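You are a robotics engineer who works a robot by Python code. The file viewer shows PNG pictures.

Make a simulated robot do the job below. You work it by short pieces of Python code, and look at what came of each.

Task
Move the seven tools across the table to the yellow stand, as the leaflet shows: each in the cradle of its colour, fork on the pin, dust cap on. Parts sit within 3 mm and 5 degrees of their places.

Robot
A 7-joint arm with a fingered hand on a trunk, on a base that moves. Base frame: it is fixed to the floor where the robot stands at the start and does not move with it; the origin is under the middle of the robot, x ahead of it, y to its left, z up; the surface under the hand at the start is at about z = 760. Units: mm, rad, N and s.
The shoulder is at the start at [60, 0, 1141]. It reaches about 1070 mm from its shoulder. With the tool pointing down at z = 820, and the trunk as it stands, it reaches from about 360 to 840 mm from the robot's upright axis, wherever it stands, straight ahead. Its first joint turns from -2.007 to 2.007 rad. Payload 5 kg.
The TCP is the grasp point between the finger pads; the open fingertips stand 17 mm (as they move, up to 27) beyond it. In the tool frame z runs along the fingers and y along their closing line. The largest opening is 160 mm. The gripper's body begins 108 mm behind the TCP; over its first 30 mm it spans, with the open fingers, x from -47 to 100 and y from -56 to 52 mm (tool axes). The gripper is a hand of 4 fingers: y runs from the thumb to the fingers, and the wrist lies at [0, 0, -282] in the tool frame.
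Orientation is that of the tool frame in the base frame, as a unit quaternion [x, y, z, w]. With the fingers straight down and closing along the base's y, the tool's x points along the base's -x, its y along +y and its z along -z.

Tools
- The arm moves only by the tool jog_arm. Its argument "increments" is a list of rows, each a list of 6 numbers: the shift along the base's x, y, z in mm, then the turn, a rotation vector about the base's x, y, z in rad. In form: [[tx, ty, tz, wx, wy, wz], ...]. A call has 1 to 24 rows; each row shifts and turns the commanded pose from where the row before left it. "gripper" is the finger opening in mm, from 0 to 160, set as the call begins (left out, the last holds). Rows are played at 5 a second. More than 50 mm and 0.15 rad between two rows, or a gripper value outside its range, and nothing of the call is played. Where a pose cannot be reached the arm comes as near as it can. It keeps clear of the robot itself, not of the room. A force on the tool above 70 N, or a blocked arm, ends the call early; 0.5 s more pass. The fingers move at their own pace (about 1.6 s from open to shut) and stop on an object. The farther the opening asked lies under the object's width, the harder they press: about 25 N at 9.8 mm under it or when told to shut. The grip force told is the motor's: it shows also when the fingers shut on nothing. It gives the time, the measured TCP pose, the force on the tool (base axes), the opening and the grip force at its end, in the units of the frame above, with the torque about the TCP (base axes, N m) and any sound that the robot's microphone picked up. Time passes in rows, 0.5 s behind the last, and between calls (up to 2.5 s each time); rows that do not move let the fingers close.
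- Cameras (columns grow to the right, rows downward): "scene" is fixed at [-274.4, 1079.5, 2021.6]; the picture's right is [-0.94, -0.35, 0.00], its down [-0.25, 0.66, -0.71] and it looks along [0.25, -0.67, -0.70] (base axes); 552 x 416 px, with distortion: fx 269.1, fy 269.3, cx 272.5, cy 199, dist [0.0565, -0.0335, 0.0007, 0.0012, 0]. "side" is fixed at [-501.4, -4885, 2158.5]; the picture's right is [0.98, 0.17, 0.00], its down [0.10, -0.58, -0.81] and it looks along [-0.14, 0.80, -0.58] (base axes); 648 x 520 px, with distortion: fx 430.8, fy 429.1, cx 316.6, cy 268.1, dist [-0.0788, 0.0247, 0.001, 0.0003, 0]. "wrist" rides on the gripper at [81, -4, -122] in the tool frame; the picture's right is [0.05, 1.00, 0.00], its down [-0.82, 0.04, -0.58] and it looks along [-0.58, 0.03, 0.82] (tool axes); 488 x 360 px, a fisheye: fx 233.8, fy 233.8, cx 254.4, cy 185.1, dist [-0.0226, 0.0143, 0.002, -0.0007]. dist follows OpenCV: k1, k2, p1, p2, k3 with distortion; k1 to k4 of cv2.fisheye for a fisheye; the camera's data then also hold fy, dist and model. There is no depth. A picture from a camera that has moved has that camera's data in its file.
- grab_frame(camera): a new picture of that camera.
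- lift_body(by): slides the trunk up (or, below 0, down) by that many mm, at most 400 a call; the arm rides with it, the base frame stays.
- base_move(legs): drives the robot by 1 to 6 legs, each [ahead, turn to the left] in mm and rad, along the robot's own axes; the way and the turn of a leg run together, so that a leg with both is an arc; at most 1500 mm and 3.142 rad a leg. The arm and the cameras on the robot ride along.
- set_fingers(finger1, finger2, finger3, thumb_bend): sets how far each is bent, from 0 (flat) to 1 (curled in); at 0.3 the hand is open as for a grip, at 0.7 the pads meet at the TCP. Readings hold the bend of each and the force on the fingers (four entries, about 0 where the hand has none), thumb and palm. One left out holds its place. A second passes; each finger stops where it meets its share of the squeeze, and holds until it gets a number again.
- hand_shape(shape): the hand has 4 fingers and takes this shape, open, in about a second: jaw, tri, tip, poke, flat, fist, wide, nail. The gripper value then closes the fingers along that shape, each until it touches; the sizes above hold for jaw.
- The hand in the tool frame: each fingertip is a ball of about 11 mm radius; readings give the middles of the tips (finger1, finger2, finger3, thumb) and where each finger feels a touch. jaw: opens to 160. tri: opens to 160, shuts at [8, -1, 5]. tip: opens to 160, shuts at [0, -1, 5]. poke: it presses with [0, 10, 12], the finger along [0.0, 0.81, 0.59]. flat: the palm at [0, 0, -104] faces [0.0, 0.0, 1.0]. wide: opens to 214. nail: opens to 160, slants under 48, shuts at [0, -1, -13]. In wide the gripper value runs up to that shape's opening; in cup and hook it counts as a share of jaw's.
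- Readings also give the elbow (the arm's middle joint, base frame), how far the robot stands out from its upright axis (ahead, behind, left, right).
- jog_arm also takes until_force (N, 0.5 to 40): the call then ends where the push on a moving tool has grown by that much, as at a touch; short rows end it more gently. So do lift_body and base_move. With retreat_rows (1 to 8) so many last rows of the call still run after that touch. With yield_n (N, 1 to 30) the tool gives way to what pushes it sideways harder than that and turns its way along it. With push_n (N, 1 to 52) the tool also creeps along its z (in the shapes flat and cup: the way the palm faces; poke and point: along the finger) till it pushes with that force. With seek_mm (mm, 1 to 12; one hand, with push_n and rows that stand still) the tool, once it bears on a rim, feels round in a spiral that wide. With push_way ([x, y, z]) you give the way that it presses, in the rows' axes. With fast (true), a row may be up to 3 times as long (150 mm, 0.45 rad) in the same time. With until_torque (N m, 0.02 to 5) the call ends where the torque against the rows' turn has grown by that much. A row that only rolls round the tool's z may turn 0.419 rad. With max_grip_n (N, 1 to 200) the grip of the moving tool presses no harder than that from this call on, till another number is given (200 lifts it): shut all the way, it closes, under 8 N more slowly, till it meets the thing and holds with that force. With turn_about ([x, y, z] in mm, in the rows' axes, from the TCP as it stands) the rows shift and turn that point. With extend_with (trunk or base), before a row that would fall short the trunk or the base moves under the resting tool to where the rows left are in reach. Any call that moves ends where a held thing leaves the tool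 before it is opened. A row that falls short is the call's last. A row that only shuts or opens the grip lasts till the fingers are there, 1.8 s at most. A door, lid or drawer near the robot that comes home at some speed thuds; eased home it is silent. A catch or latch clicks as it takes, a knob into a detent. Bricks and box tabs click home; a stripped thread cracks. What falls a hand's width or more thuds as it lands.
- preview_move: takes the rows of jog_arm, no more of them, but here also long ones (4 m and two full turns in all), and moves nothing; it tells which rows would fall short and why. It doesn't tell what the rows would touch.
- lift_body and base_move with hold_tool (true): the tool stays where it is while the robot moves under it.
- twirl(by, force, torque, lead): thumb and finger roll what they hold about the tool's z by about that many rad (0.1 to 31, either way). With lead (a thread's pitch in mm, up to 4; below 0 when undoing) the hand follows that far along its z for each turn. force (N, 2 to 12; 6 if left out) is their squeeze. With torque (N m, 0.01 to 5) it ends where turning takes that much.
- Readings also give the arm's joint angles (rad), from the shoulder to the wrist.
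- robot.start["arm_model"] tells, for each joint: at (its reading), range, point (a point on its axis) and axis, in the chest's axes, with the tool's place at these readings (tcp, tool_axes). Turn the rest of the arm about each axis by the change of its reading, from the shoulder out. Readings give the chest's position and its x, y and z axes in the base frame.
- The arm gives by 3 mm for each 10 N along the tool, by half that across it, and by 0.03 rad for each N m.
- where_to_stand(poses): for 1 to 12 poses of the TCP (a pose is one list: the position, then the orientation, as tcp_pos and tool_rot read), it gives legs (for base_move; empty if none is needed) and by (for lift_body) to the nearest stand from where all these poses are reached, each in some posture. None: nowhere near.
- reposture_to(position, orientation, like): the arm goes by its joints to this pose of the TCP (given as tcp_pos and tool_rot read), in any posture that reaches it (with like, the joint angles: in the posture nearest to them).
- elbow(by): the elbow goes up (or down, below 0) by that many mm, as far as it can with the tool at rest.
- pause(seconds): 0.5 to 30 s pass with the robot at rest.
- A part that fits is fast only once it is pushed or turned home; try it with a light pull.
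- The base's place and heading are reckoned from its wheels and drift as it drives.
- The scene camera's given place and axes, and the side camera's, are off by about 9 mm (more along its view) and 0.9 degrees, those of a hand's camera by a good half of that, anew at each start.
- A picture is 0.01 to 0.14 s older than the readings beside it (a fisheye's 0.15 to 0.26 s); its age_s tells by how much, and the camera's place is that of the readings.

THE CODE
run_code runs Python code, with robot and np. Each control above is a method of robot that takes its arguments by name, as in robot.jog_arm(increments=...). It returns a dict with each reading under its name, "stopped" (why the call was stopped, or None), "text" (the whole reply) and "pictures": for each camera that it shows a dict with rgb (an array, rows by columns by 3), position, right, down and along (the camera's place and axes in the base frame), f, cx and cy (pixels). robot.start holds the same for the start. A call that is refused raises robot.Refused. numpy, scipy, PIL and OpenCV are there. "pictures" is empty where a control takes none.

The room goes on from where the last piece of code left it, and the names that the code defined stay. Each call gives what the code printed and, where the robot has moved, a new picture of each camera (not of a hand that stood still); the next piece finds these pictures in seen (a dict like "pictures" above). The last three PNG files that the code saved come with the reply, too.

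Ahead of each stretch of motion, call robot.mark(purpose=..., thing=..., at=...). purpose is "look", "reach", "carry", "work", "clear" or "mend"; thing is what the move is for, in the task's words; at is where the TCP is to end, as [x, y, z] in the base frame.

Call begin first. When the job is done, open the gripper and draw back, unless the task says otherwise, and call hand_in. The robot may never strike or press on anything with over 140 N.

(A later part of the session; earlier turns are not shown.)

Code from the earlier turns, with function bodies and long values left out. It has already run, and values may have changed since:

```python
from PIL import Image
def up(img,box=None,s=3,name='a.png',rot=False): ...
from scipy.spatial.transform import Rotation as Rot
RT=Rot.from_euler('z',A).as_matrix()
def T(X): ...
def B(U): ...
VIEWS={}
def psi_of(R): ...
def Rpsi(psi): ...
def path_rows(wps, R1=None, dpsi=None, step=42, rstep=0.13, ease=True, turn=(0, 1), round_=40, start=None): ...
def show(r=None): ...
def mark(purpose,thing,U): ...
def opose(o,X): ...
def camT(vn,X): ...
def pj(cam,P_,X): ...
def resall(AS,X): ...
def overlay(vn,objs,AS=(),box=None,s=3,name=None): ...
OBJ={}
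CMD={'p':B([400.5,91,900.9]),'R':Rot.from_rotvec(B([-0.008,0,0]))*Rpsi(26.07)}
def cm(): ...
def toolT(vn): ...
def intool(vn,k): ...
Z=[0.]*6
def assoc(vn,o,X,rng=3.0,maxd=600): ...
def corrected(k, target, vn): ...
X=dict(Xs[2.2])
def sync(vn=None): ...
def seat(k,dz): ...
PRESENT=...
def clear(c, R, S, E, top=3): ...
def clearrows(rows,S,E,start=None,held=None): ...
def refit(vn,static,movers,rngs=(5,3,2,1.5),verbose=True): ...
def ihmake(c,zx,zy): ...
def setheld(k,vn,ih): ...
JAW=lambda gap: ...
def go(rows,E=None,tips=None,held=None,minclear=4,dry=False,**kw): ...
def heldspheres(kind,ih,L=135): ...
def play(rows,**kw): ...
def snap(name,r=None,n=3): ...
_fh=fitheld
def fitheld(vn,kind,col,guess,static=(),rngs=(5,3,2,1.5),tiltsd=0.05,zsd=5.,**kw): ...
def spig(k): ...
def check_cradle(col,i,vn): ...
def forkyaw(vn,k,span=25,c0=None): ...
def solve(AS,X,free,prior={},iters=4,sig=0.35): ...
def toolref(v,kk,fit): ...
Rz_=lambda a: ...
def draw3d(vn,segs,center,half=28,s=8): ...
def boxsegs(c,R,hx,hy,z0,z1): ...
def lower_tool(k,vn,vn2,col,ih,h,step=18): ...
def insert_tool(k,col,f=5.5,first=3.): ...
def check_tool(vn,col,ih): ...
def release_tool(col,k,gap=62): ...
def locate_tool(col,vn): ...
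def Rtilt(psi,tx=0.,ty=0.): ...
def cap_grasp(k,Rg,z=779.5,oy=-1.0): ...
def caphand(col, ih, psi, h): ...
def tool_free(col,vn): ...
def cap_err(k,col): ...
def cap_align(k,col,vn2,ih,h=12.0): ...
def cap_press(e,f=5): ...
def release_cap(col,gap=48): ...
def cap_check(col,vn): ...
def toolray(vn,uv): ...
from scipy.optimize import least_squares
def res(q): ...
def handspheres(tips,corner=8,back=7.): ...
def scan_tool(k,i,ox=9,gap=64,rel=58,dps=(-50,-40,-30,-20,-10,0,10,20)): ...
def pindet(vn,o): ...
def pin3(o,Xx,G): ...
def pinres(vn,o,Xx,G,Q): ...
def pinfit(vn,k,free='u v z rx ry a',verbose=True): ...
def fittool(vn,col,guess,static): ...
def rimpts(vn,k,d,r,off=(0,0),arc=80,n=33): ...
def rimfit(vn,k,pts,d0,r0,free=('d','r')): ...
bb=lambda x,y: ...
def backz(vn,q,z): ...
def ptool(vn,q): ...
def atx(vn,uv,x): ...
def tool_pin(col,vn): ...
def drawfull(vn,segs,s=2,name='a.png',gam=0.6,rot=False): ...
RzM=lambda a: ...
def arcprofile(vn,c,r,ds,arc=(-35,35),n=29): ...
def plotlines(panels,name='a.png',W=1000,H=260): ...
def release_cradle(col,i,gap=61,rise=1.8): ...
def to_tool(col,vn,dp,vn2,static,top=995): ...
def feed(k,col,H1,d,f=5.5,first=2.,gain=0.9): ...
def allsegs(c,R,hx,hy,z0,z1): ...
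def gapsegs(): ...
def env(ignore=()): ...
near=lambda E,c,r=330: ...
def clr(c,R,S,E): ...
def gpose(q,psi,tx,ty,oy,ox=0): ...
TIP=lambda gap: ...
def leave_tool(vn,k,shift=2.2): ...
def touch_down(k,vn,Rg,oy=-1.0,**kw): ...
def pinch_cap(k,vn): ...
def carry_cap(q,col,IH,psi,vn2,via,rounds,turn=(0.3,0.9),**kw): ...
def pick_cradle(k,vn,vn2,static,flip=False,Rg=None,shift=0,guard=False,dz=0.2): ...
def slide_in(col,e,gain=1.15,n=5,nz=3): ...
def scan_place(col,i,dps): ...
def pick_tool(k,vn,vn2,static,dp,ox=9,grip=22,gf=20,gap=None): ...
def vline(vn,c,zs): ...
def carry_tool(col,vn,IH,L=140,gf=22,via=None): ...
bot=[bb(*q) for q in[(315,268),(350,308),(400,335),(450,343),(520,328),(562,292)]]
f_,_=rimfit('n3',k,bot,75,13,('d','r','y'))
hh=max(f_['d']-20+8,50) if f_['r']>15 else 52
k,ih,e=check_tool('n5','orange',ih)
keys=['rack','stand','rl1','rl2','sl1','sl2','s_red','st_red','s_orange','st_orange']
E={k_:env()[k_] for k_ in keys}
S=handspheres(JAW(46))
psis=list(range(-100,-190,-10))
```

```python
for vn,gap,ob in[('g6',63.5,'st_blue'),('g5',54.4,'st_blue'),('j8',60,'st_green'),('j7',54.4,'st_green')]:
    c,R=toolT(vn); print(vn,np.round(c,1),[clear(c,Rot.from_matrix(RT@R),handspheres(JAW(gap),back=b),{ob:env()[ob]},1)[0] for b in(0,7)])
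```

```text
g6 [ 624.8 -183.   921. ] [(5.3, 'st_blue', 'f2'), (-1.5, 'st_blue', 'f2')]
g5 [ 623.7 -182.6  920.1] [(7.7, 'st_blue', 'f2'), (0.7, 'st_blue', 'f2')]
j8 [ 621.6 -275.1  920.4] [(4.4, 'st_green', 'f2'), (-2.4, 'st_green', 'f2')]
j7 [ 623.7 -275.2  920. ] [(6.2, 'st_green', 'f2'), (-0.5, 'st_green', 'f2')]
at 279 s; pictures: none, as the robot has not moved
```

```python
_hs7=handspheres
def handspheres(tips,corner=8,back=4.6): return _hs7(tips,corner,back)
CAPG=[[30,21,5],[0,30,7],[-30,21,5],[0,-26.7,3.5]]
E={k_:env()[k_] for k_ in ['rack','stand','rl1','sl1','s_red','st_red']}
SC=handspheres(CAPG); S16=handspheres(JAW(16))
txs=[-0.2,-0.15,-0.1,-0.05,0,0.05,0.1]
for nm,S,psi in(('cap',SC,-179.3),('in',S16,-179.3)):
    print(nm,txs)
    for z in range(890,775,-10):
        row=[]
        for tx in txs:
            R=Rtilt(psi,tx); b=max((clr(np.array([528,v,z]),R,S,E),v) for v in np.arange(104,156,1.5)); row.append('%4.1f/%d'%b)
        print(z,' '.join(row))
```

```text
cap [-0.2, -0.15, -0.1, -0.05, 0, 0.05, 0.1]
890  9.9/120 11.2/123 12.6/128 13.6/131 14.5/134 15.8/135 16.9/138
880  5.3/119  6.4/122  8.0/125  9.6/128 11.3/131 11.8/134 12.3/137
870  4.4/119  4.6/122  5.8/123  6.0/126  6.9/129  7.4/132  8.5/137
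860  4.6/119  4.6/122  4.1/125  4.2/126  4.3/129  3.9/132  3.9/137
850  5.1/120  4.5/123  3.9/126  3.5/128  2.9/131  2.3/134  2.5/137
840  4.5/122  4.3/125  4.4/128  3.5/131  3.4/132  3.6/135  2.7/138
830  5.4/122  5.2/125  5.0/128  4.9/131  5.4/134  5.5/137  5.6/138
820  5.9/122  6.2/125  7.0/128  8.0/131  8.1/134  8.7/137  8.7/140
810  7.3/120  8.4/123  9.8/128  9.8/131 10.1/135 10.7/138 11.2/141
800  6.7/119  8.4/123  9.8/128 11.3/132 11.5/135 12.6/140 13.6/143
790  5.7/117  7.7/123  9.6/128 11.3/132 12.9/137 14.5/141 15.1/144
780  4.2/116  7.0/122  8.7/128 11.3/132 12.9/137 14.7/141 16.6/146
in [-0.2, -0.15, -0.1, -0.05, 0, 0.05, 0.1]
890 14.9/116 15.8/119 17.0/123 18.8/126 20.4/129 21.2/132 21.9/135
880 11.5/116 12.0/119 13.2/120 14.3/123 14.9/128 16.3/131 16.8/135
870 10.9/116 10.7/119 10.6/120 10.7/123 10.9/126 11.2/131 11.4/134
860 10.1/117  9.2/120  8.8/122  8.7/125  8.2/128  7.6/132  7.7/135
850  9.1/119  8.5/122  8.4/125  7.2/128  6.4/131  6.1/132  6.5/135
840  7.9/120  7.9/123  8.2/126  7.6/129  7.3/131  7.6/134  7.2/137
830  8.2/120  8.7/123  8.6/126  9.0/129  9.5/132  9.6/135  9.1/138
820  8.6/120  9.5/123  9.6/126  9.8/131 10.3/134 10.9/137 10.9/140
810  8.4/119  9.7/123 10.5/128 11.1/131 11.3/134 12.3/138 12.7/141
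800  6.9/117  9.1/123 10.6/128 11.9/132 12.8/135 13.7/140 14.6/143
790  6.1/117  8.2/122  9.6/128 12.0/132 13.8/137 15.1/141 16.4/144
780  5.4/116  7.7/122  9.6/126 11.4/132 13.8/137 15.6/141 17.5/146
at 279 s; pictures: none, as the robot has not moved
```

```python
psis=list(range(-110,-190,-10)); S46=handspheres(JAW(46))
E={k_:env()[k_] for k_ in ['rack','stand','rl1','sl1','s_red','st_red']}
for nm,S in(('cap',SC),('46',S46)):
  for tx in(0,):
    print(nm,tx,psis)
    for z in (830,825,820,817,814,811,805,795):
        row=[]
        for psi in psis:
            R=Rtilt(psi,tx); b=max((clr(np.array([530,v,z]),R,S,E),v) for v in np.arange(126,150,1.5)); row.append('%4.1f/%d'%b)
        print(z,' '.join(row))
```

```text
cap 0 [-110, -120, -130, -140, -150, -160, -170, -180]
830 20.3/148 20.2/144 13.7/142  8.5/139  6.1/138  5.5/136  5.7/135  5.0/135
825 15.3/148 15.3/148 13.7/142  9.1/139  6.1/138  6.4/136  6.9/135  6.7/133
820 10.3/148 10.3/148 10.3/145  9.4/139  6.4/136  7.5/138  8.5/135  7.8/135
817  7.3/148  7.3/148  7.3/148  7.3/141  6.9/136  8.0/136  9.1/135  8.5/133
814  4.3/148  4.3/148  4.3/148  4.3/144  6.4/136  8.2/136  9.6/135  9.5/133
811  1.3/148  1.3/148  1.3/148  1.4/130  5.2/135  7.4/135 10.2/135 10.5/135
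805 -4.7/148 -4.7/148 -4.7/148 -1.0/127  4.5/133  6.9/133 10.3/135 11.6/135
795 -5.7/148 -5.7/145 -5.7/142  0.1/126  5.5/132  7.2/132 10.7/133 13.1/136
46 0 [-110, -120, -130, -140, -150, -160, -170, -180]
830 20.3/148 17.1/144 10.3/142  4.8/141  1.0/138  1.5/138  1.3/136  3.2/133
825 15.3/148 15.3/147 11.1/142  5.6/139  2.2/138  3.3/138  3.0/135  4.6/133
820 10.3/148 10.3/148 10.3/142  6.2/139  2.2/138  3.9/138  4.7/136  5.4/135
817  7.3/148  7.3/148  7.3/145  6.3/139  3.2/136  3.9/138  5.4/136  6.2/135
814  4.3/148  4.3/148  4.3/148  4.3/141  3.6/136  4.7/136  6.3/136  6.4/135
811  1.3/148  1.3/148  1.3/148  1.3/144  3.6/136  4.9/136  7.6/136  7.1/136
805 -4.7/148 -4.7/148 -4.7/148 -2.1/127  3.2/133  5.8/135  8.9/136  7.8/136
795 -5.7/148 -5.7/145 -5.7/142 -1.0/127  4.1/132  6.9/133  8.6/135  9.7/139
at 279 s; pictures: none, as the robot has not moved
```

```python
up_,st=leave_tool('n6','st_orange'); g1=T(st[0]); Rg=Rtilt(-179.3,0.0); g=cap_grasp('p2',Rg)
w1=np.array([530,144,885.]); R1=Rpsi(-112)
rows=up_+path_rows([[g1[0],g1[1]+5,990],[530,144,985],w1],R1,start=st,turn=(0.02,0.72),round_=[12,50],step=36)+[Z,Z]
cl=clearrows(rows[3:],handspheres(JAW(62)),env(),start=st); print(cl); assert cl[0]>15
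mark('reach','dust cap',g)
r=go(rows)
snap('o1'); AS=refit('o1',['stand'],['p2']); print(toolT('o1')[0])
drawfull('o1',gapsegs(),3,'a.png',0.75,True)
```

```text
(24.5, 'stand', 'f3', 13)
plan 19 rows; every row is in reach ; clear (99,)
t 282.9 stop None T [529.  144.2 885.8] psi -111.64 zdir [4. 0.] F [-0.5  0.   0.2] M [ 0.    0.   -0.03] gap 61.2 gf 0.1
    ['mean force: [-0.45, 0.11, -0.44]', "joints allow a turn about the tool's z of: [4.538, -3.84]"]
   meas-cmd [-1.02  0.23  0.8 ] [ 0.1 -4.5  6.3]
  view corr [0.46, -0.45, -0.87] [0.1, -0.2, 0.7] n 56 mad 0.17
   p2 [522.79, 145.34, 0.0] moved [0.87 0.94] n 29 in tool [ -3.83  -7.75 110.28]
[531.   145.97 885.38]
at 283 s; pictures: scene, wrist, side, a.png
```

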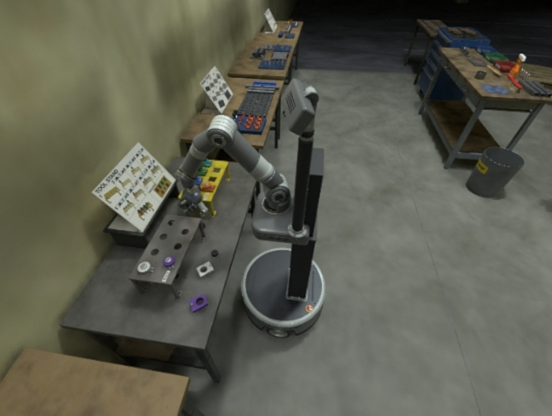

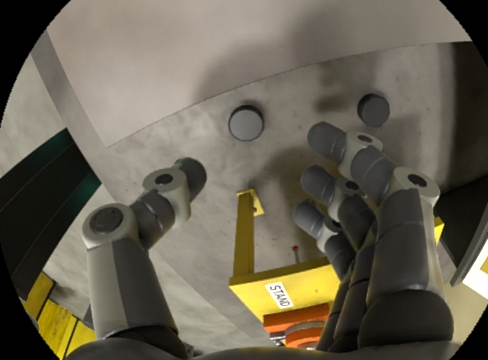

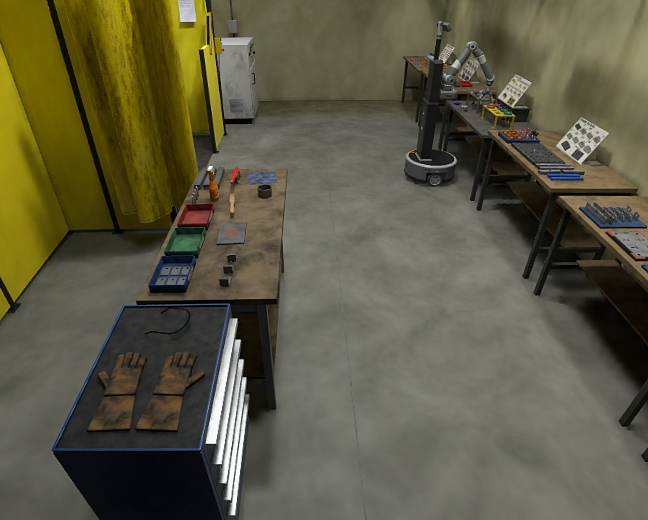

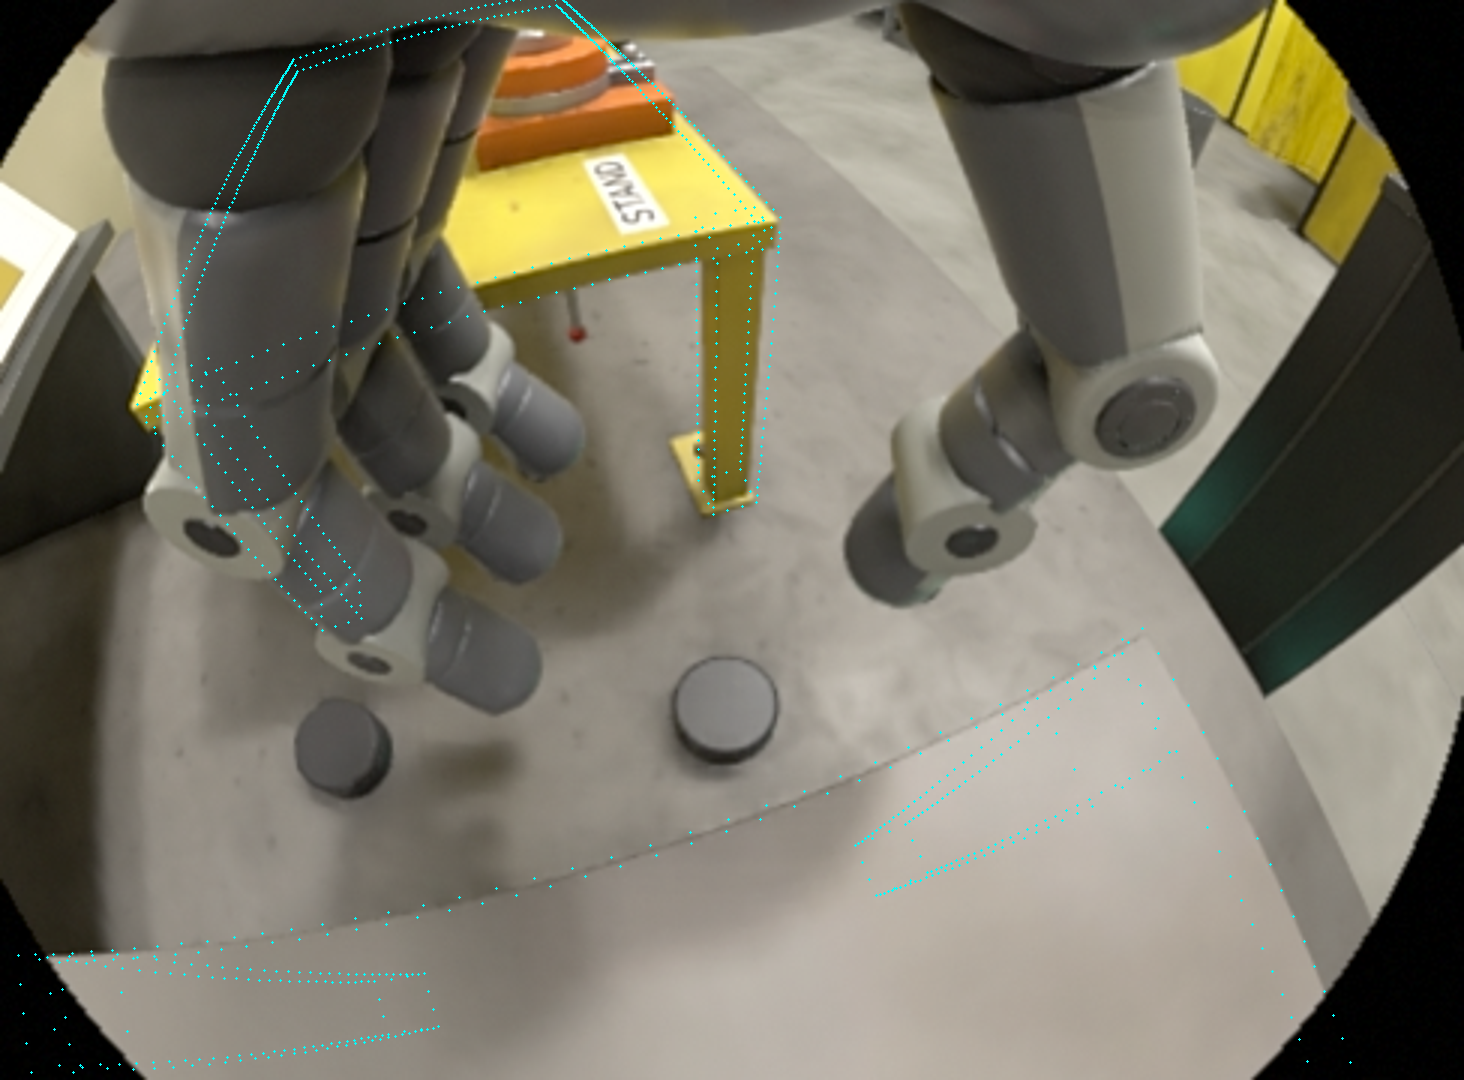

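```python
from scipy.interpolate import PchipInterpolator
def knot_rows(knots,step=7.,rstep=0.12,start=None):
    # knots: (u,v,z,psi,tx,ty); the path starts at the commanded pose
    p0,R0=start or cm(); ps=psi_of(R0); ps+=360*round((knots[0][3]-ps)/360); t0=(Rpsi(ps).inv()*R0).as_rotvec()
    K=np.array([list(T(p0))+[ps,t0[0],t0[1]]]+[list(q)+[0]*(6-len(q)) for q in knots],float); d=np.diff(K,axis=0)
    c=np.r_[0,np.cumsum(np.maximum(np.linalg.norm(d[:,:3],axis=1)/step,np.sqrt(np.radians(d[:,3])**2+d[:,4]**2+d[:,5]**2)/rstep)+1e-6)]
    n=max(1,int(np.ceil(c[-1]))); Q=PchipInterpolator(c,K)(np.linspace(0,c[-1],n+1))
    Rs=[R0]+[Rtilt(*q[3:]) for q in Q[1:]]
    return [list(map(float,np.r_[B(Q[i+1,:3]-Q[i,:3]),(Rs[i+1]*Rs[i].inv()).as_rotvec()])) for i in range(n)]
sync('o1')
kn=[(530,145,860,-115),(530,144,842,-120),(530,142,832,-130),(530,139.5,828,-140),(530,138,826,-150),(530,136.5,824,-160),(530,135,822,-170),(529,134.5,819,-179.3),(527,135.5,813,-179.3)]
rows=knot_rows(kn,step=8)+[Z]
r=go(rows,env(),JAW(24),gripper=24,until_force=4)
print(r['finger forces'],r.get('touch'))
snap('o2'); AS=refit('o2',[],['p2']); print(toolT('o2')[0])
```

```text
plan 16 rows; every row is in reach ; clear (6.0, 'stand', 'f3', 10)
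t 287.4 stop None T [527.7 131.5 813.8] psi -179.33 zdir [-4. -2.] F [-0.1 -1.1 -0.2] M [0.02 0.01 0.  ] gap 24.0 gf 0.2
    ["joints allow a turn about the tool's z of: [2.967, -5.061]"]
   meas-cmd [ 0.72 -3.97  0.8 ] [-1.6  4.2 -0.5]
[0.0, 0.1, 0.0, 0.1, 0.0, 0.1] None
  view corr [-0.0, -0.0, -0.42] [-0.0, -0.2, 0.0] n 41 mad 0.13
   p2 [523.42, 144.65, 0.0] moved [ 0.63 -0.69] n 41 in tool [ -4.1  -11.95  37.  ]
[527.7  132.85 812.1 ]
at 287 s; pictures: scene, wrist, side
```

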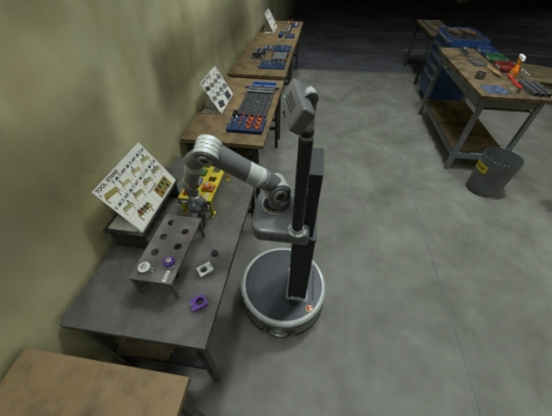

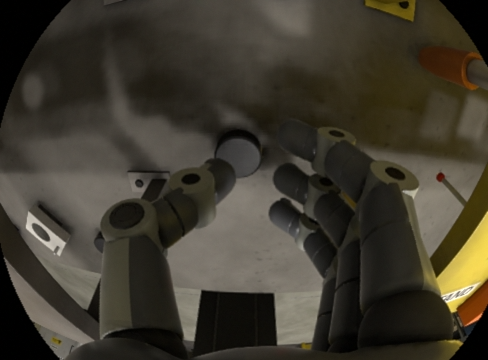

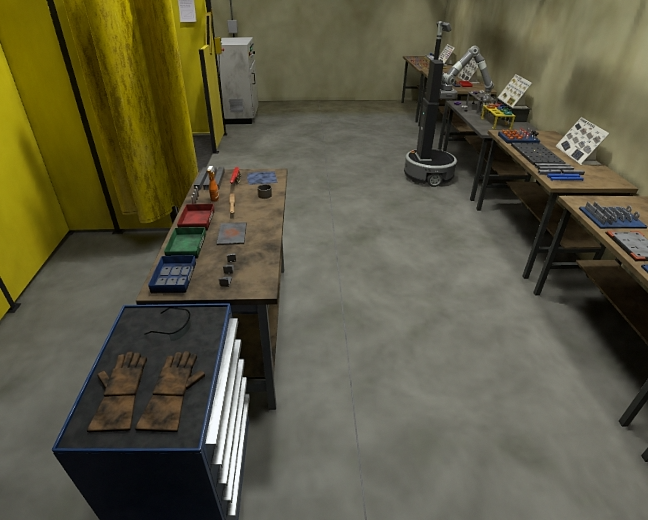

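```python
Rg=Rtilt(-179.3,0.0); g=cap_grasp('p2',Rg,oy=-2.0); print(g,clear(g,Rg,handspheres(JAW(49)),env(['p2']),3))
r=touch_down('p2','o2',Rg,oy=-2.0,gripper=49)
snap('o3'); AS=refit('o3',[],['p2']); print(toolT('o3')[0])
up(VIEWS['o3']['rgb'],(170,100,340,240),5,'z.png',True)
```

```text
[523.45 142.65 779.5 ] [(8.1, 'rack', 'body'), (9.2, 'rl1', 'body'), (12.2, 'sl1', 'f3')]
t 290.6 stop stopped in row 13: the force on the tool changed by as much as was asked; the commanded pose now lies on the row's line, as far along as the tool got T [523.4 142.2 779.8] psi -179.21 zdir [-4.  4.] F [-0.3  0.1 -0.2] M [-0.04 -0.02 -0.03] gap 48.3 gf 0.1
    ['touch: [[32.0, 34.8, 18.1], -, -, -]', "joints allow a turn about the tool's z of: [2.967, -5.236]", "stopped in row 13: the force on the tool changed by as much as was asked; the commanded pose now lies on the row's line, as far along as the tool got"]
[0.9, 0.1, 0.1, 0.0, 0.0, 0.0] [[32.0, 34.8, 18.1], None, None, None]
  view corr [-0.0, -0.0, -0.41] [0.2, 0.0, 0.0] n 72 mad 0.17
   p2 [523.16, 145.8, 0.0] moved [-0.26  1.15] n 72 in tool [-0.24 -1.6   2.57]
[523.42 144.19 777.63]
at 291 s; pictures: scene, wrist, side, z.png
```

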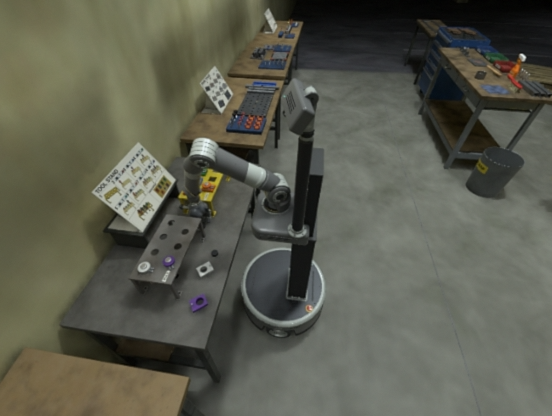

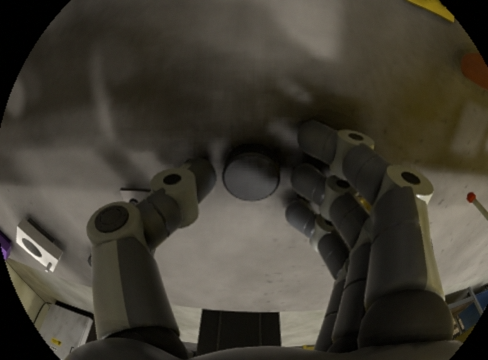

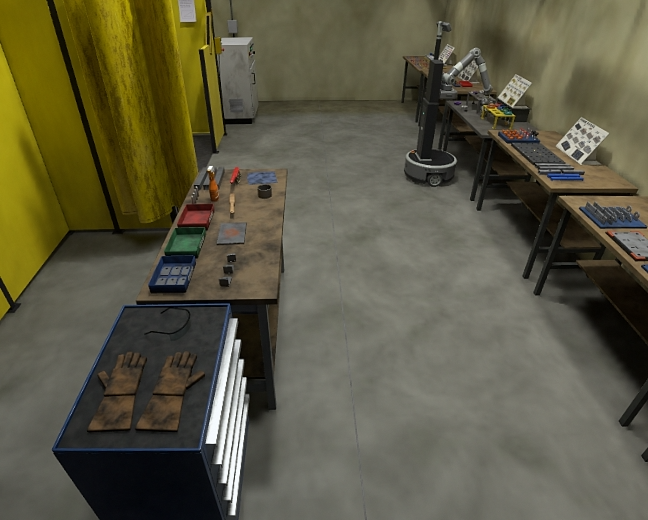

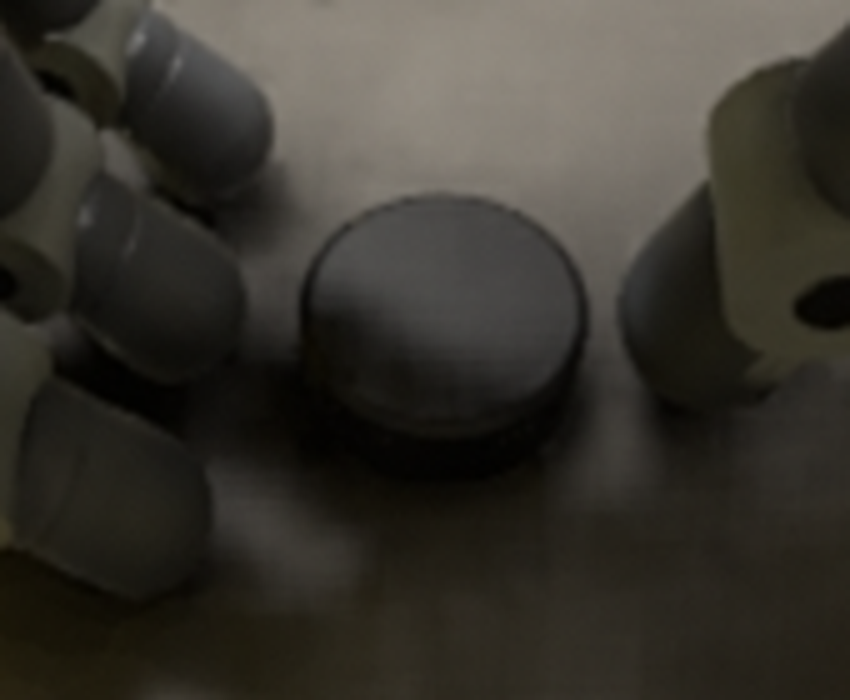

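```python
IH=pinch_cap('p2','o4'); print(intool('o4g','h_o4g')[0])
sync('o4')
kn=[(524,142.5,786,-179.3),(527,137,805,-179.3),(529,134.5,819,-179.3),(530,135,822,-170),(530,136.5,824,-160),(530,138,826,-150),(530,139.5,828,-140),(530,142,832,-130),(530,144,842,-120)]
rows=knot_rows(kn,step=7); go(rows,env(['p2']),dry=True); print(np.round(rows,2))
```

```text
view corr [-0.0, -0.0, -0.38] [0.2, 0.1, 0.0] n 78 mad 0.17
   p2 [523.13, 145.8, 0.0] moved [-0.02  0.  ] n 78 in tool [-0.26 -1.6   2.6 ]
t 291.6 stop None T [523.4 142.2 779.7] psi -179.33 zdir [-4.  4.] F [-0.2  0.   1.1] M [0.01 0.01 0.  ] gap 33.1 gf 9.0
    ['mean force: [-0.21, -0.17, 0.92]', 'touch: [-, [-0.4, 20.8, 8.0], -, [0.6, -17.0, 4.0]]', "joints allow a turn about the tool's z of: [2.967, -5.236]"]
[[30.3, 23.0, 4.3], [-0.4, 29.1, 6.5], [-30.2, 22.6, 5.4], [-0.2, -26.7, 3.1]] [0.0, 5.2, 0.0, 0.1, 4.9, 0.1]
  held [521.48, 142.31, 773.28, 0.56] tilt 94.8 13.2 sd [ 0.46  0.19  0.66 17.92 12.21] n 52 mad 0.31 in tool [-2.01  1.84  4.73] [ 8.  88.8] yaw 0.03
[-2.01  1.84  4.73]
plan 15 rows; every row is in reach ; clear (5.7, 'stand', 'f3', 9)
[[ 0.7  -1.21  6.75 -0.   -0.    0.  ]
 [ 1.09 -1.54  6.6  -0.   -0.    0.  ]
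 [ 1.49 -1.8   6.5   0.    0.    0.  ]
 [ 1.48 -1.59  6.54  0.    0.    0.  ]
 [ 1.3  -1.33  7.41  0.    0.    0.  ]
 [ 1.15 -0.89  6.65  0.    0.    0.  ]
 [ 0.86  0.32  2.83  0.    0.    0.07]
 [ 0.16  0.65  1.68  0.    0.    0.14]
 [-0.22  1.09  1.29  0.    0.    0.12]
 [-0.2   1.    1.35  0.    0.    0.12]
 [-0.2   0.97  1.31  0.    0.    0.12]
 [-0.2   1.01  1.38  0.    0.    0.12]
 [-0.33  1.63  2.31  0.    0.    0.12]
 [-0.32  1.55  4.16  0.    0.    0.12]
 [-0.26  1.27  7.6   0.    0.    0.12]]
at 292 s; pictures: scene, wrist, side, z.png
```

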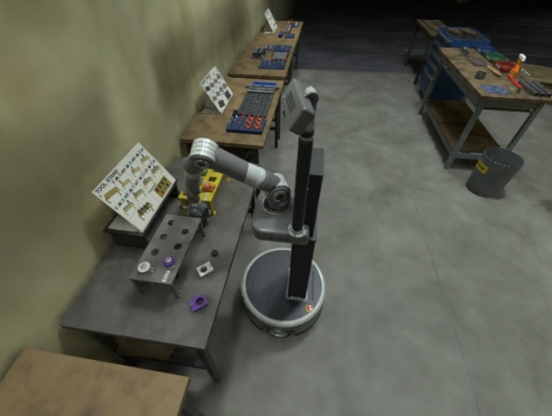

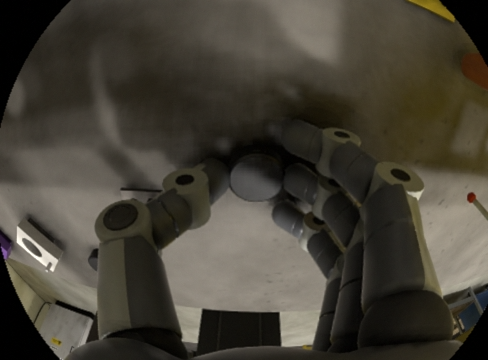

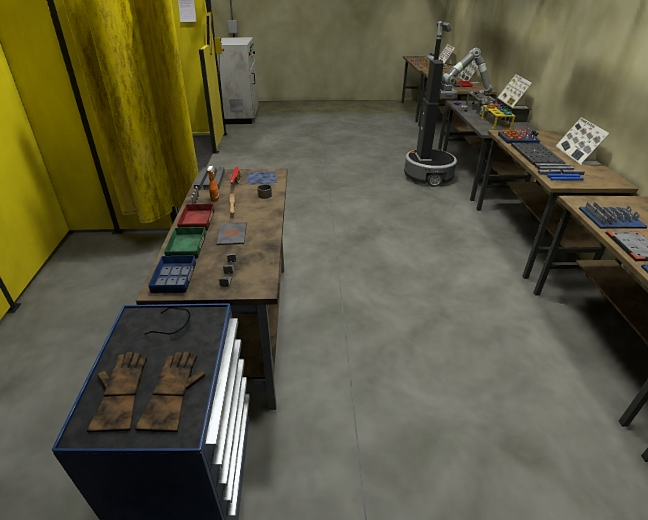

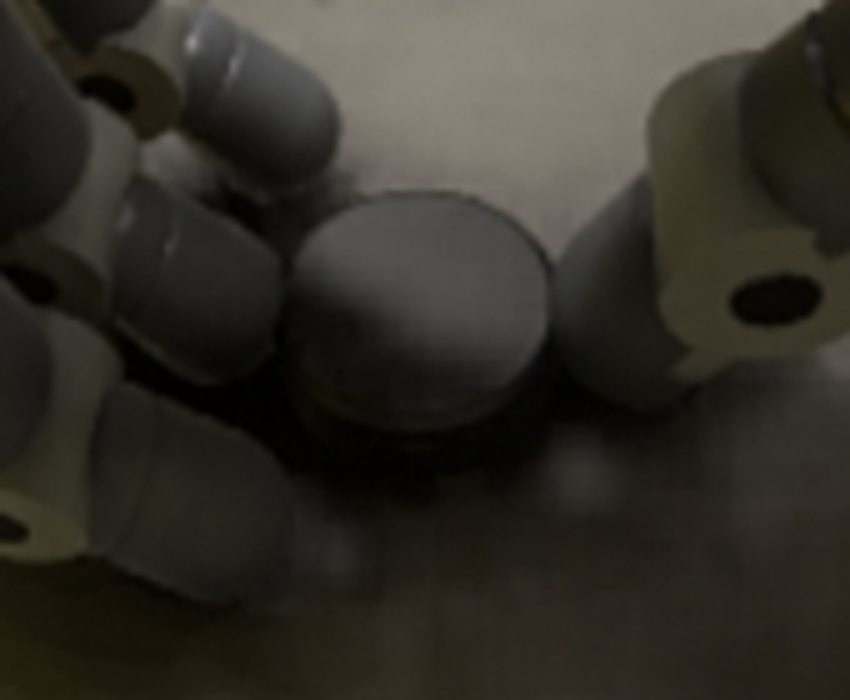

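```python
PRESENT.discard('p2'); IH=ihmake([-0.3,2.3,3.1],-0.02,0.09)
hp,hR=caphand('orange',IH,-40,32); mark('carry','dust cap',hp-[0,0,17])
r=play(rows,until_force=4); show(); print(r['fingertips'],r['finger forces'])
if r['stopped']: raise RuntimeError('stopped')
g0=T(CMD['p'])
rows=path_rows([[g0[0],g0[1],900],[g0[0],g0[1]-4,993],[hp[0],hp[1],993],hp],hR,start=cm(),turn=(0.17,0.92),round_=[20,45,14],step=40)+[Z,Z]
r=go(rows,env(),held=heldspheres('cap',IH)); print(r['fingertips'],r['finger forces'])
snap('o5'); k,ih,AS=fitheld('o5','cap','black',IH,['stand'],tiltsd=0.02,zsd=0.7,rngs=(3,2,1.5,1.5)); print(cap_err(k,'orange'))
overlay('o5',[OBJ[k],OBJ['st_orange']],AS,box=(200,95,315,225),s=7,name='z.png')
```

```text
t 295.6 stop None T [529.8 142.  843.7] psi -120.05 zdir [5. 2.] F [-0.9 -0.2  0.2] M [0.01 0.02 0.  ] gap 32.7 gf 8.5
    ['touch: [-, [0.2, 20.8, 7.7], -, [0.7, -17.9, 4.5]]', "joints allow a turn about the tool's z of: [4.189, -4.014]"]
[[29.0, 22.2, 5.0], [-0.5, 29.5, 6.5], [-30.5, 22.0, 5.2], [-0.2, -26.7, 3.1]] [0.0, 5.1, 0.1, 0.1, 5.1, 0.1]
plan 17 rows; every row is in reach ; clear (9.0, 'st_orange', 'held', 14)
t 299.2 stop None T [526.5 -46.4 971.5] psi -40.19 zdir [74. 53.] F [-0.  -0.2  0.6] M [0.02 0.02 0.  ] gap 32.4 gf 8.6
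    ['mean force: [-0.18, -0.62, -0.49]', 'touch: [-, [0.4, 19.8, 6.8], -, [1.4, -16.9, 4.2]]', "joints allow a turn about the tool's z of: [6.283, -1.92]"]
   meas-cmd [-1.61 -2.65  0.84] [-2.9 -1.4 -2.4]
[[29.0, 22.2, 5.0], [0.5, 28.1, 5.9], [-30.5, 22.0, 5.2], [-0.5, -27.7, 2.5]] [0.0, 5.2, 0.0, 0.0, 5.1, 0.0]
  view corr [0.33, 0.31, -0.73] [0.5, 0.5, -0.1] n 62 mad 0.06
  held [527.8, -43.03, 968.01, 139.77] tilt 4.6 -63.0 sd [ 0.21  0.13  0.33  9.81 11.39] n 78 mad 0.31 in tool [-0.36  1.84  2.84] [24.1 45.4] yaw -0.07
[-1.37 -0.94 18.25]
at 299 s; pictures: scene, wrist, side, z.png
```

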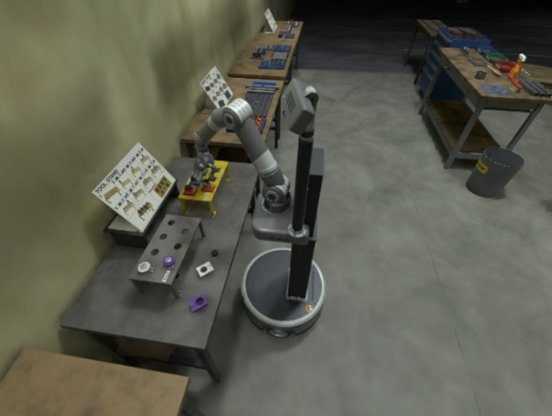

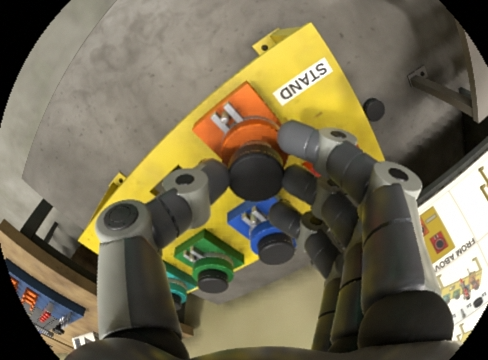

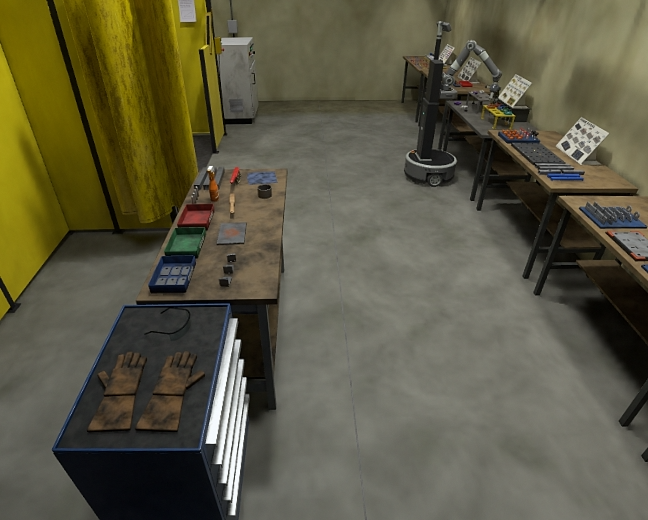

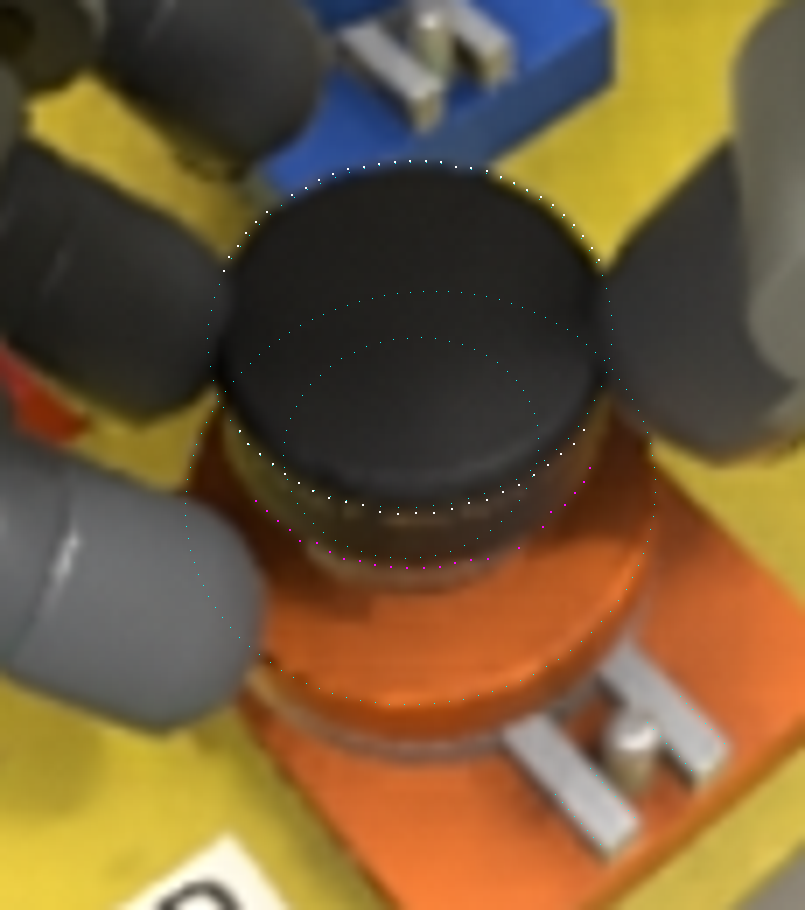

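```python
for g_ in(ihmake([-0.3,2,3],-0.02,0.09),ihmake([-0.3,2,3],0.0,0.03)):
    k,ih,AS=fitheld('o5','cap','black',g_,['stand'],tiltsd=0.1,zsd=1.0,rngs=(2,1.5,1.5))
print([(a['ip'],a['lev'],len(a['w'])) for a in AS if a['o']['name']==k])
def gam(vn,box,s=8,g=0.5):
    a=VIEWS[vn]['rgb']; a=(255*(a/255.)**g).astype(np.uint8); return np.array(Image.fromarray(a).crop(box).resize(((box[2]-box[0])*s,(box[3]-box[1])*s),Image.BICUBIC).rotate(180))
Image.fromarray(np.hstack([gam('o5',(218,130,296,210)),gam('l4',(218,130,296,210))])).save('a.png')
```

```text
view corr [0.33, 0.31, -0.73] [0.5, 0.5, -0.1] n 62 mad 0.06
  held [527.64, -43.21, 967.68, 139.77] tilt 15.3 -101.9 sd [ 0.23  0.14  0.38 10.86 10.33] n 75 mad 0.21 in tool [-0.35  1.57  3.14] [46.9 12.2] yaw -0.09
  view corr [0.33, 0.31, -0.73] [0.5, 0.5, -0.1] n 62 mad 0.06
  held [527.64, -43.21, 967.67, 139.81] tilt 15.8 -102.7 sd [ 0.23  0.14  0.38 10.87 10.33] n 75 mad 0.22 in tool [-0.35  1.57  3.15] [47.1 11.2] yaw -0.13
[(0, 0, 53), (0, 1, 22)]
at 299 s; pictures: a.png
```

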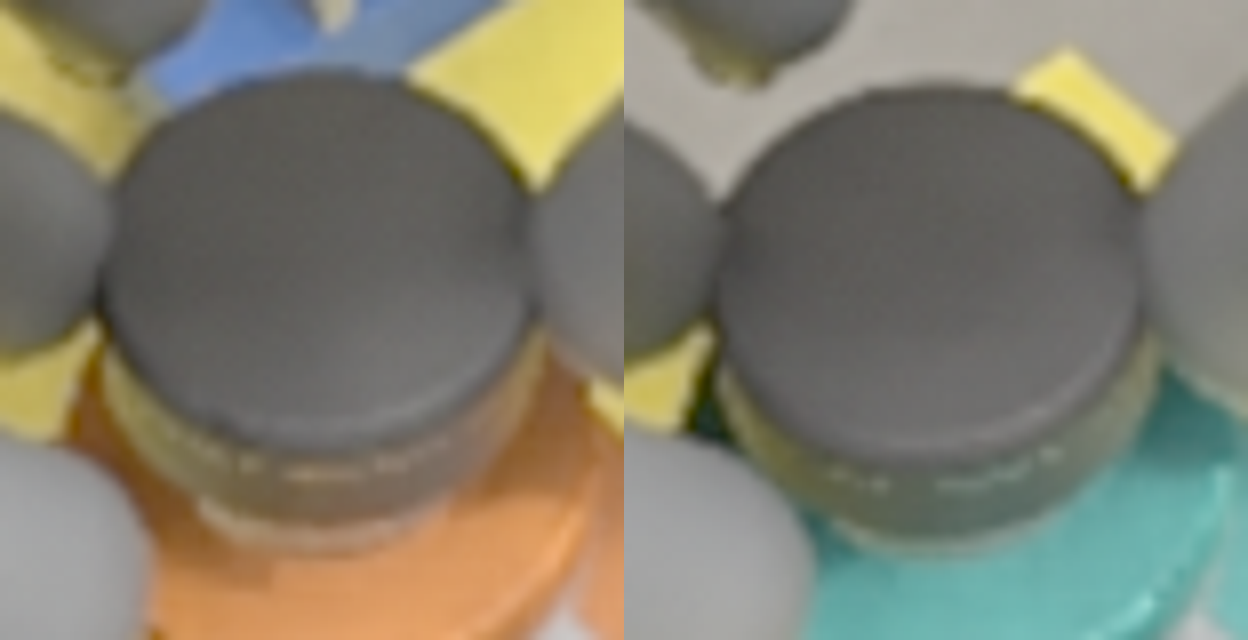

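```python
def fitcap(vn,guess,static=('stand',),pitch=-0.02,zsd=0.6):
    k,ih,AS=_fh(vn,'cap','black',guess,static,(3,2,1.5),0.05,1.0); o=OBJ[k]
    x0=np.r_[ih[0],ih[1][1,2]]; z0=guess[0][2]
    for rg in(2,1.5):
        setheld(k,vn,ihmake(x0[:3],pitch,x0[3])); cv=pj(camT(vn,X),opose(o,X)[0][None],X)[0]; A=[]
        for a in assoc(vn,o,X,rg):
            m=(a['q'][:,1]>cv[1]-2) if a['lev']==0 else np.ones(len(a['w']),bool)
            if m.sum(): A.append({kk:(v[m] if isinstance(v,np.ndarray) and len(v)==len(m) else v) for kk,v in a.items()})
        def f(x):
            setheld(k,vn,ihmake(x[:3],pitch,x[3])); return np.r_[np.concatenate(resall(A,X))/0.35,(x[2]-z0)/zsd,(x[3]-guess[1][1,2])/0.1]
        s=least_squares(f,x0,loss='soft_l1',x_scale=[1,1,1,0.01],diff_step=None,jac='3-point'); x0=s.x; f(x0)
    sd=np.sqrt(np.diag(np.linalg.inv(s.jac.T@s.jac))); c,R=opose(o,X)
    print('  cap in tool',np.round(x0[:3],2),'roll %.0f'%(x0[3]*1000),'sd',np.round(sd,3),'n',[len(a['w']) for a in A],'mad %.2f'%(np.median(np.abs(s.fun[:-2]))*1.48*.35),'axis',np.round(R[:2,2]*1000))
    return k,intool(vn,k),A
for vn,col in[('l4','teal'),('l5','teal'),('i6','green'),('i7','green'),('o5','orange')]:
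    k,ih,A=fitcap(vn,ihmake([0,2.5,3],-0.02,0.06)); print(vn,cap_err(k,col))
```

```text
  view corr [-0.89, -0.57, -0.5] [0.0, -0.1, 1.0] n 73 mad 0.06
  held [628.84, -276.71, 962.41, 140.18] tilt 25.9 26.1 sd [ 0.23  0.18  0.41 12.58  9.57] n 72 mad 0.36 in tool [-0.08  3.15  3.24] [-52.7  94.8] yaw 0.25
  cap in tool [-0.2   2.51  3.88] roll 32 sd [0.2  0.33 0.29 0.04] n [26, 22] mad 0.18 axis [-39. -53.]
l4 [ 1.05 -0.8  11.51]
  view corr [-2.19, 0.23, -0.21] [0.7, -0.4, -0.1] n 72 mad 0.05
  held [628.36, -275.48, 952.52, 140.2] tilt 2.4 49.0 sd [ 0.2   0.17  0.37 11.78  9.06] n 75 mad 0.24 in tool [0.36 3.45 2.64] [-55.4 126.7] yaw 0.30
  cap in tool [0.27 3.14 3.32] roll 97 sd [0.17 0.24 0.26 0.03] n [27, 25] mad 0.12 axis [ 2. -3.]
l5 [ 0.18 -0.    1.59]
  view corr [-1.61, -0.1, 0.12] [1.2, 0.2, 0.1] n 215 mad 0.14
  held [626.69, -182.3, 963.55, -0.16] tilt -18.2 41.7 sd [ 0.26  0.19  0.4  20.21 14.37] n 67 mad 0.44 in tool [-0.09  2.29  3.34] [24.9 66.2] yaw -0.12
  cap in tool [-0.64  2.35  3.31] roll 66 sd [0.17 0.31 0.26 0.03] n [22, 27] mad 0.15 axis [-3. 19.]
i6 [-0.62 -1.08 12.8 ]
  view corr [-1.25, 0.64, -0.15] [-0.5, 1.3, -1.3] n 232 mad 0.15
  held [627.16, -181.14, 952.08, -0.16] tilt 12.9 18.7 sd [ 0.41  0.23  0.55 24.7  16.14] n 47 mad 0.51 in tool [-0.03  2.22  2.99] [ 3.7 96.6] yaw -0.05
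  cap in tool [-1.35  2.83  4.01] roll 132 sd [0.34 0.32 0.47 0.04] n [19, 18] mad 0.57 axis [ -5. -47.]
i7 [-0.9   0.37  0.35]
  view corr [0.33, 0.31, -0.73] [0.5, 0.5, -0.1] n 62 mad 0.06
  held [527.6, -43.18, 967.77, 139.81] tilt 15.6 -98.9 sd [ 0.23  0.14  0.38 10.63 10.14] n 75 mad 0.21 in tool [-0.3   1.58  3.05] [44.4 13.8] yaw -0.12
  cap in tool [-0.85  1.43  2.76] roll -4 sd [0.15 0.3  0.23 0.03] n [30, 24] mad 0.12 axis [-61. -71.]
o5 [-1.3  -0.65 18.34]
at 299 s; pictures: none, as the robot has not moved
```

```python
def cap_level(k,col,vn,ih,vn2,h=12.5):
    setheld(k,vn,ih); sync(vn); c,R=opose(OBJ[k],X)
    tp,tR=corrected(k,(seat('st_'+col,14+h)[0],np.eye(3)),vn)
    r=play(path_rows([tp],tR,start=cm(),step=3,rstep=0.04,ease=False)+[Z,Z]); show()
    snap(vn2); k2,ih2,AS=fitheld(vn2,'cap','black',ih,['stand'],tiltsd=0.1,zsd=0.7,rngs=(2,1.5,1.5)); roll=ih2[1][1,2]
    k2,ih3,A=fitcap(vn2,ih); ihm=ihmake((ih2[0]+ih3[0])/2,-0.02,0.8*roll+0.2*ih3[1][1,2]); setheld(k2,vn2,ihm)
    e=cap_err(k2,col); print('  error',e,'axis',np.round(opose(OBJ[k2],X)[1][:2,2]*1000))
    overlay(vn2,[OBJ[k2],OBJ['st_'+col]],[],box=(200,95,315,225),s=7,name='z.png'); return k2,ihm,e
k,ih,e=cap_level(k,'orange','o5',ihmake([-0.5,1.55,3.0],-0.02,0.015),'o6')
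```

```text
t 300.3 stop None T [529.8 -44.  966.3] psi -40.11 zdir [22.  0.] F [ 0.8 -0.2 -0.7] M [-0.03  0.06 -0.02] gap 32.4 gf 9.3
    ['mean force: [0.04, 0.21, -0.13]', 'touch: [-, [0.5, 20.2, 6.5], -, [1.2, -17.0, 5.4]]', "joints allow a turn about the tool's z of: [6.283, -1.92]"]
  view corr [-0.23, 0.55, 0.39] [-0.3, 1.1, -0.0] n 72 mad 0.05
  held [530.14, -42.22, 963.43, 139.9] tilt -42.6 -53.2 sd [ 0.19  0.16  0.36 11.53 10.72] n 77 mad 0.26 in tool [-0.29  1.56  3.12] [51.2 10.6] yaw -0.03
  view corr [-0.23, 0.55, 0.39] [-0.3, 1.1, -0.0] n 72 mad 0.05
  held [530.12, -42.21, 963.48, 139.9] tilt -41.2 -51.4 sd [ 0.2   0.16  0.38 11.39 10.68] n 77 mad 0.28 in tool [-0.28  1.56  3.07] [48.9 10.7] yaw -0.03
  cap in tool [-0.81  1.4   2.71] roll -9 sd [0.16 0.29 0.24 0.03] n [30, 26] mad 0.19 axis [-12. -18.]
  error [ 0.24 -0.34 13.85] axis [-1. -6.]
at 300 s; pictures: scene, wrist, side, z.png
```

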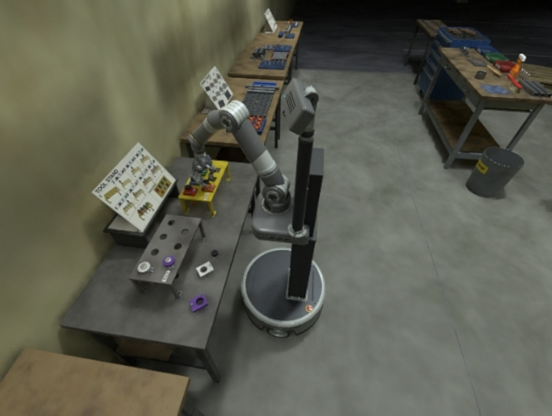

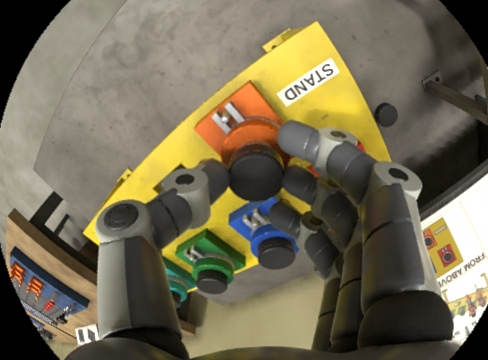

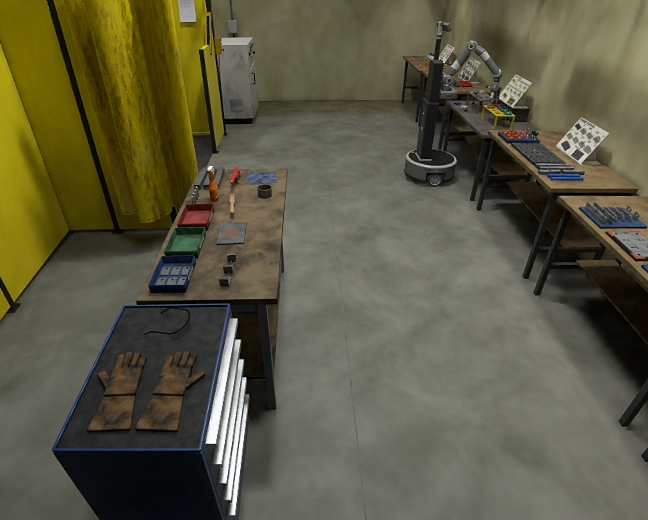

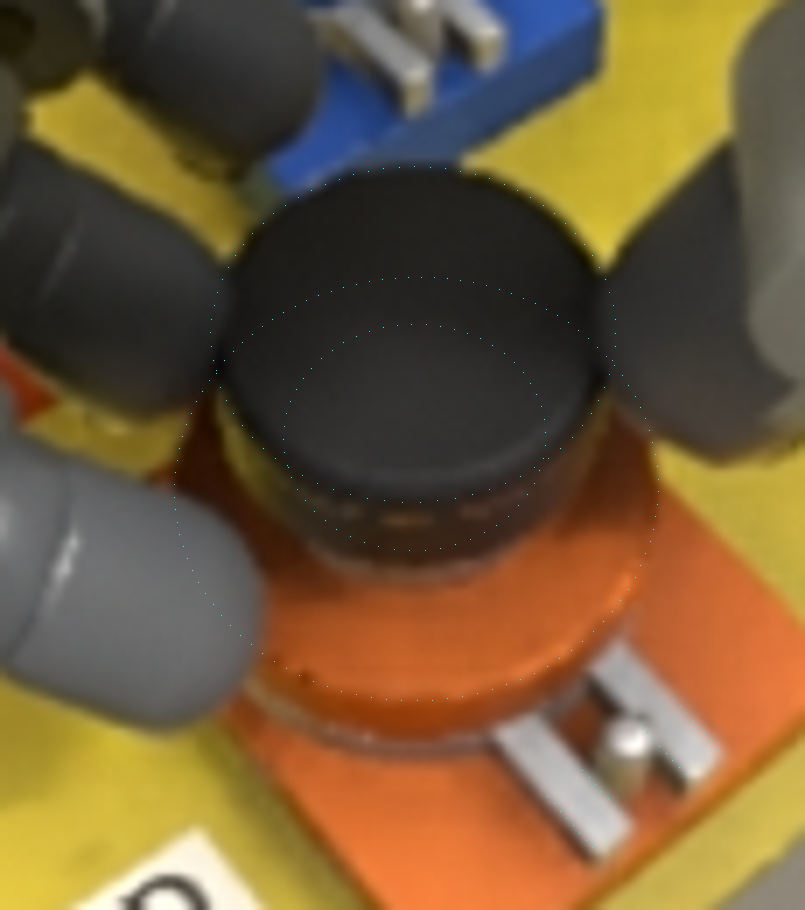

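```python
mark('work','dust cap',T(CMD['p'])-[0,0,13])
r=cap_press(e*[0.7,0.7,1]); print('HEARD' if 'heard' in r['text'] else 'no sound')
snap('o7'); k,ih,AS=fitheld('o7','cap','black',ih,['stand'],tiltsd=0.02,zsd=0.7,rngs=(2,1.5,1.5)); print(cap_err(k,'orange'))
```

```text
t 302.5 stop stopped in row 9: the force on the tool changed by as much as was asked; the commanded pose now lies on the row's line, as far along as the tool got T [529.2 -44.1 953.9] psi -40.11 zdir [22.  0.] F [-0.  -0.1  1.8] M [0.01 0.01 0.01] gap 32.6 gf 8.9
    ['touch: [-, [-0.4, 19.0, 6.2], -, [0.7, -17.4, 3.4]]', "joints allow a turn about the tool's z of: [6.283, -2.094]", 'heard: snap', "stopped in row 9: the force on the tool changed by as much as was asked; the commanded pose now lies on the row's line, as far along as the tool got"]
[[29.0, 22.2, 5.0], [0.5, 28.1, 5.9], [-30.5, 22.0, 5.2], [-0.5, -27.7, 2.5]] [0.1, 6.1, 0.0, 0.0, 6.5, 0.0]
HEARD
  view corr [-0.48, 0.08, -0.36] [0.3, 1.1, -0.3] n 41 mad 0.08
  held [529.94, -41.7, 951.44, 139.92] tilt -21.9 -12.5 sd [ 0.19  0.15  0.32 11.15 12.24] n 77 mad 0.34 in tool [-0.56  1.41  2.49] [ 9.1 23.8] yaw -0.02
[0.07 0.01 1.66]
at 303 s; pictures: scene, wrist, side
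```

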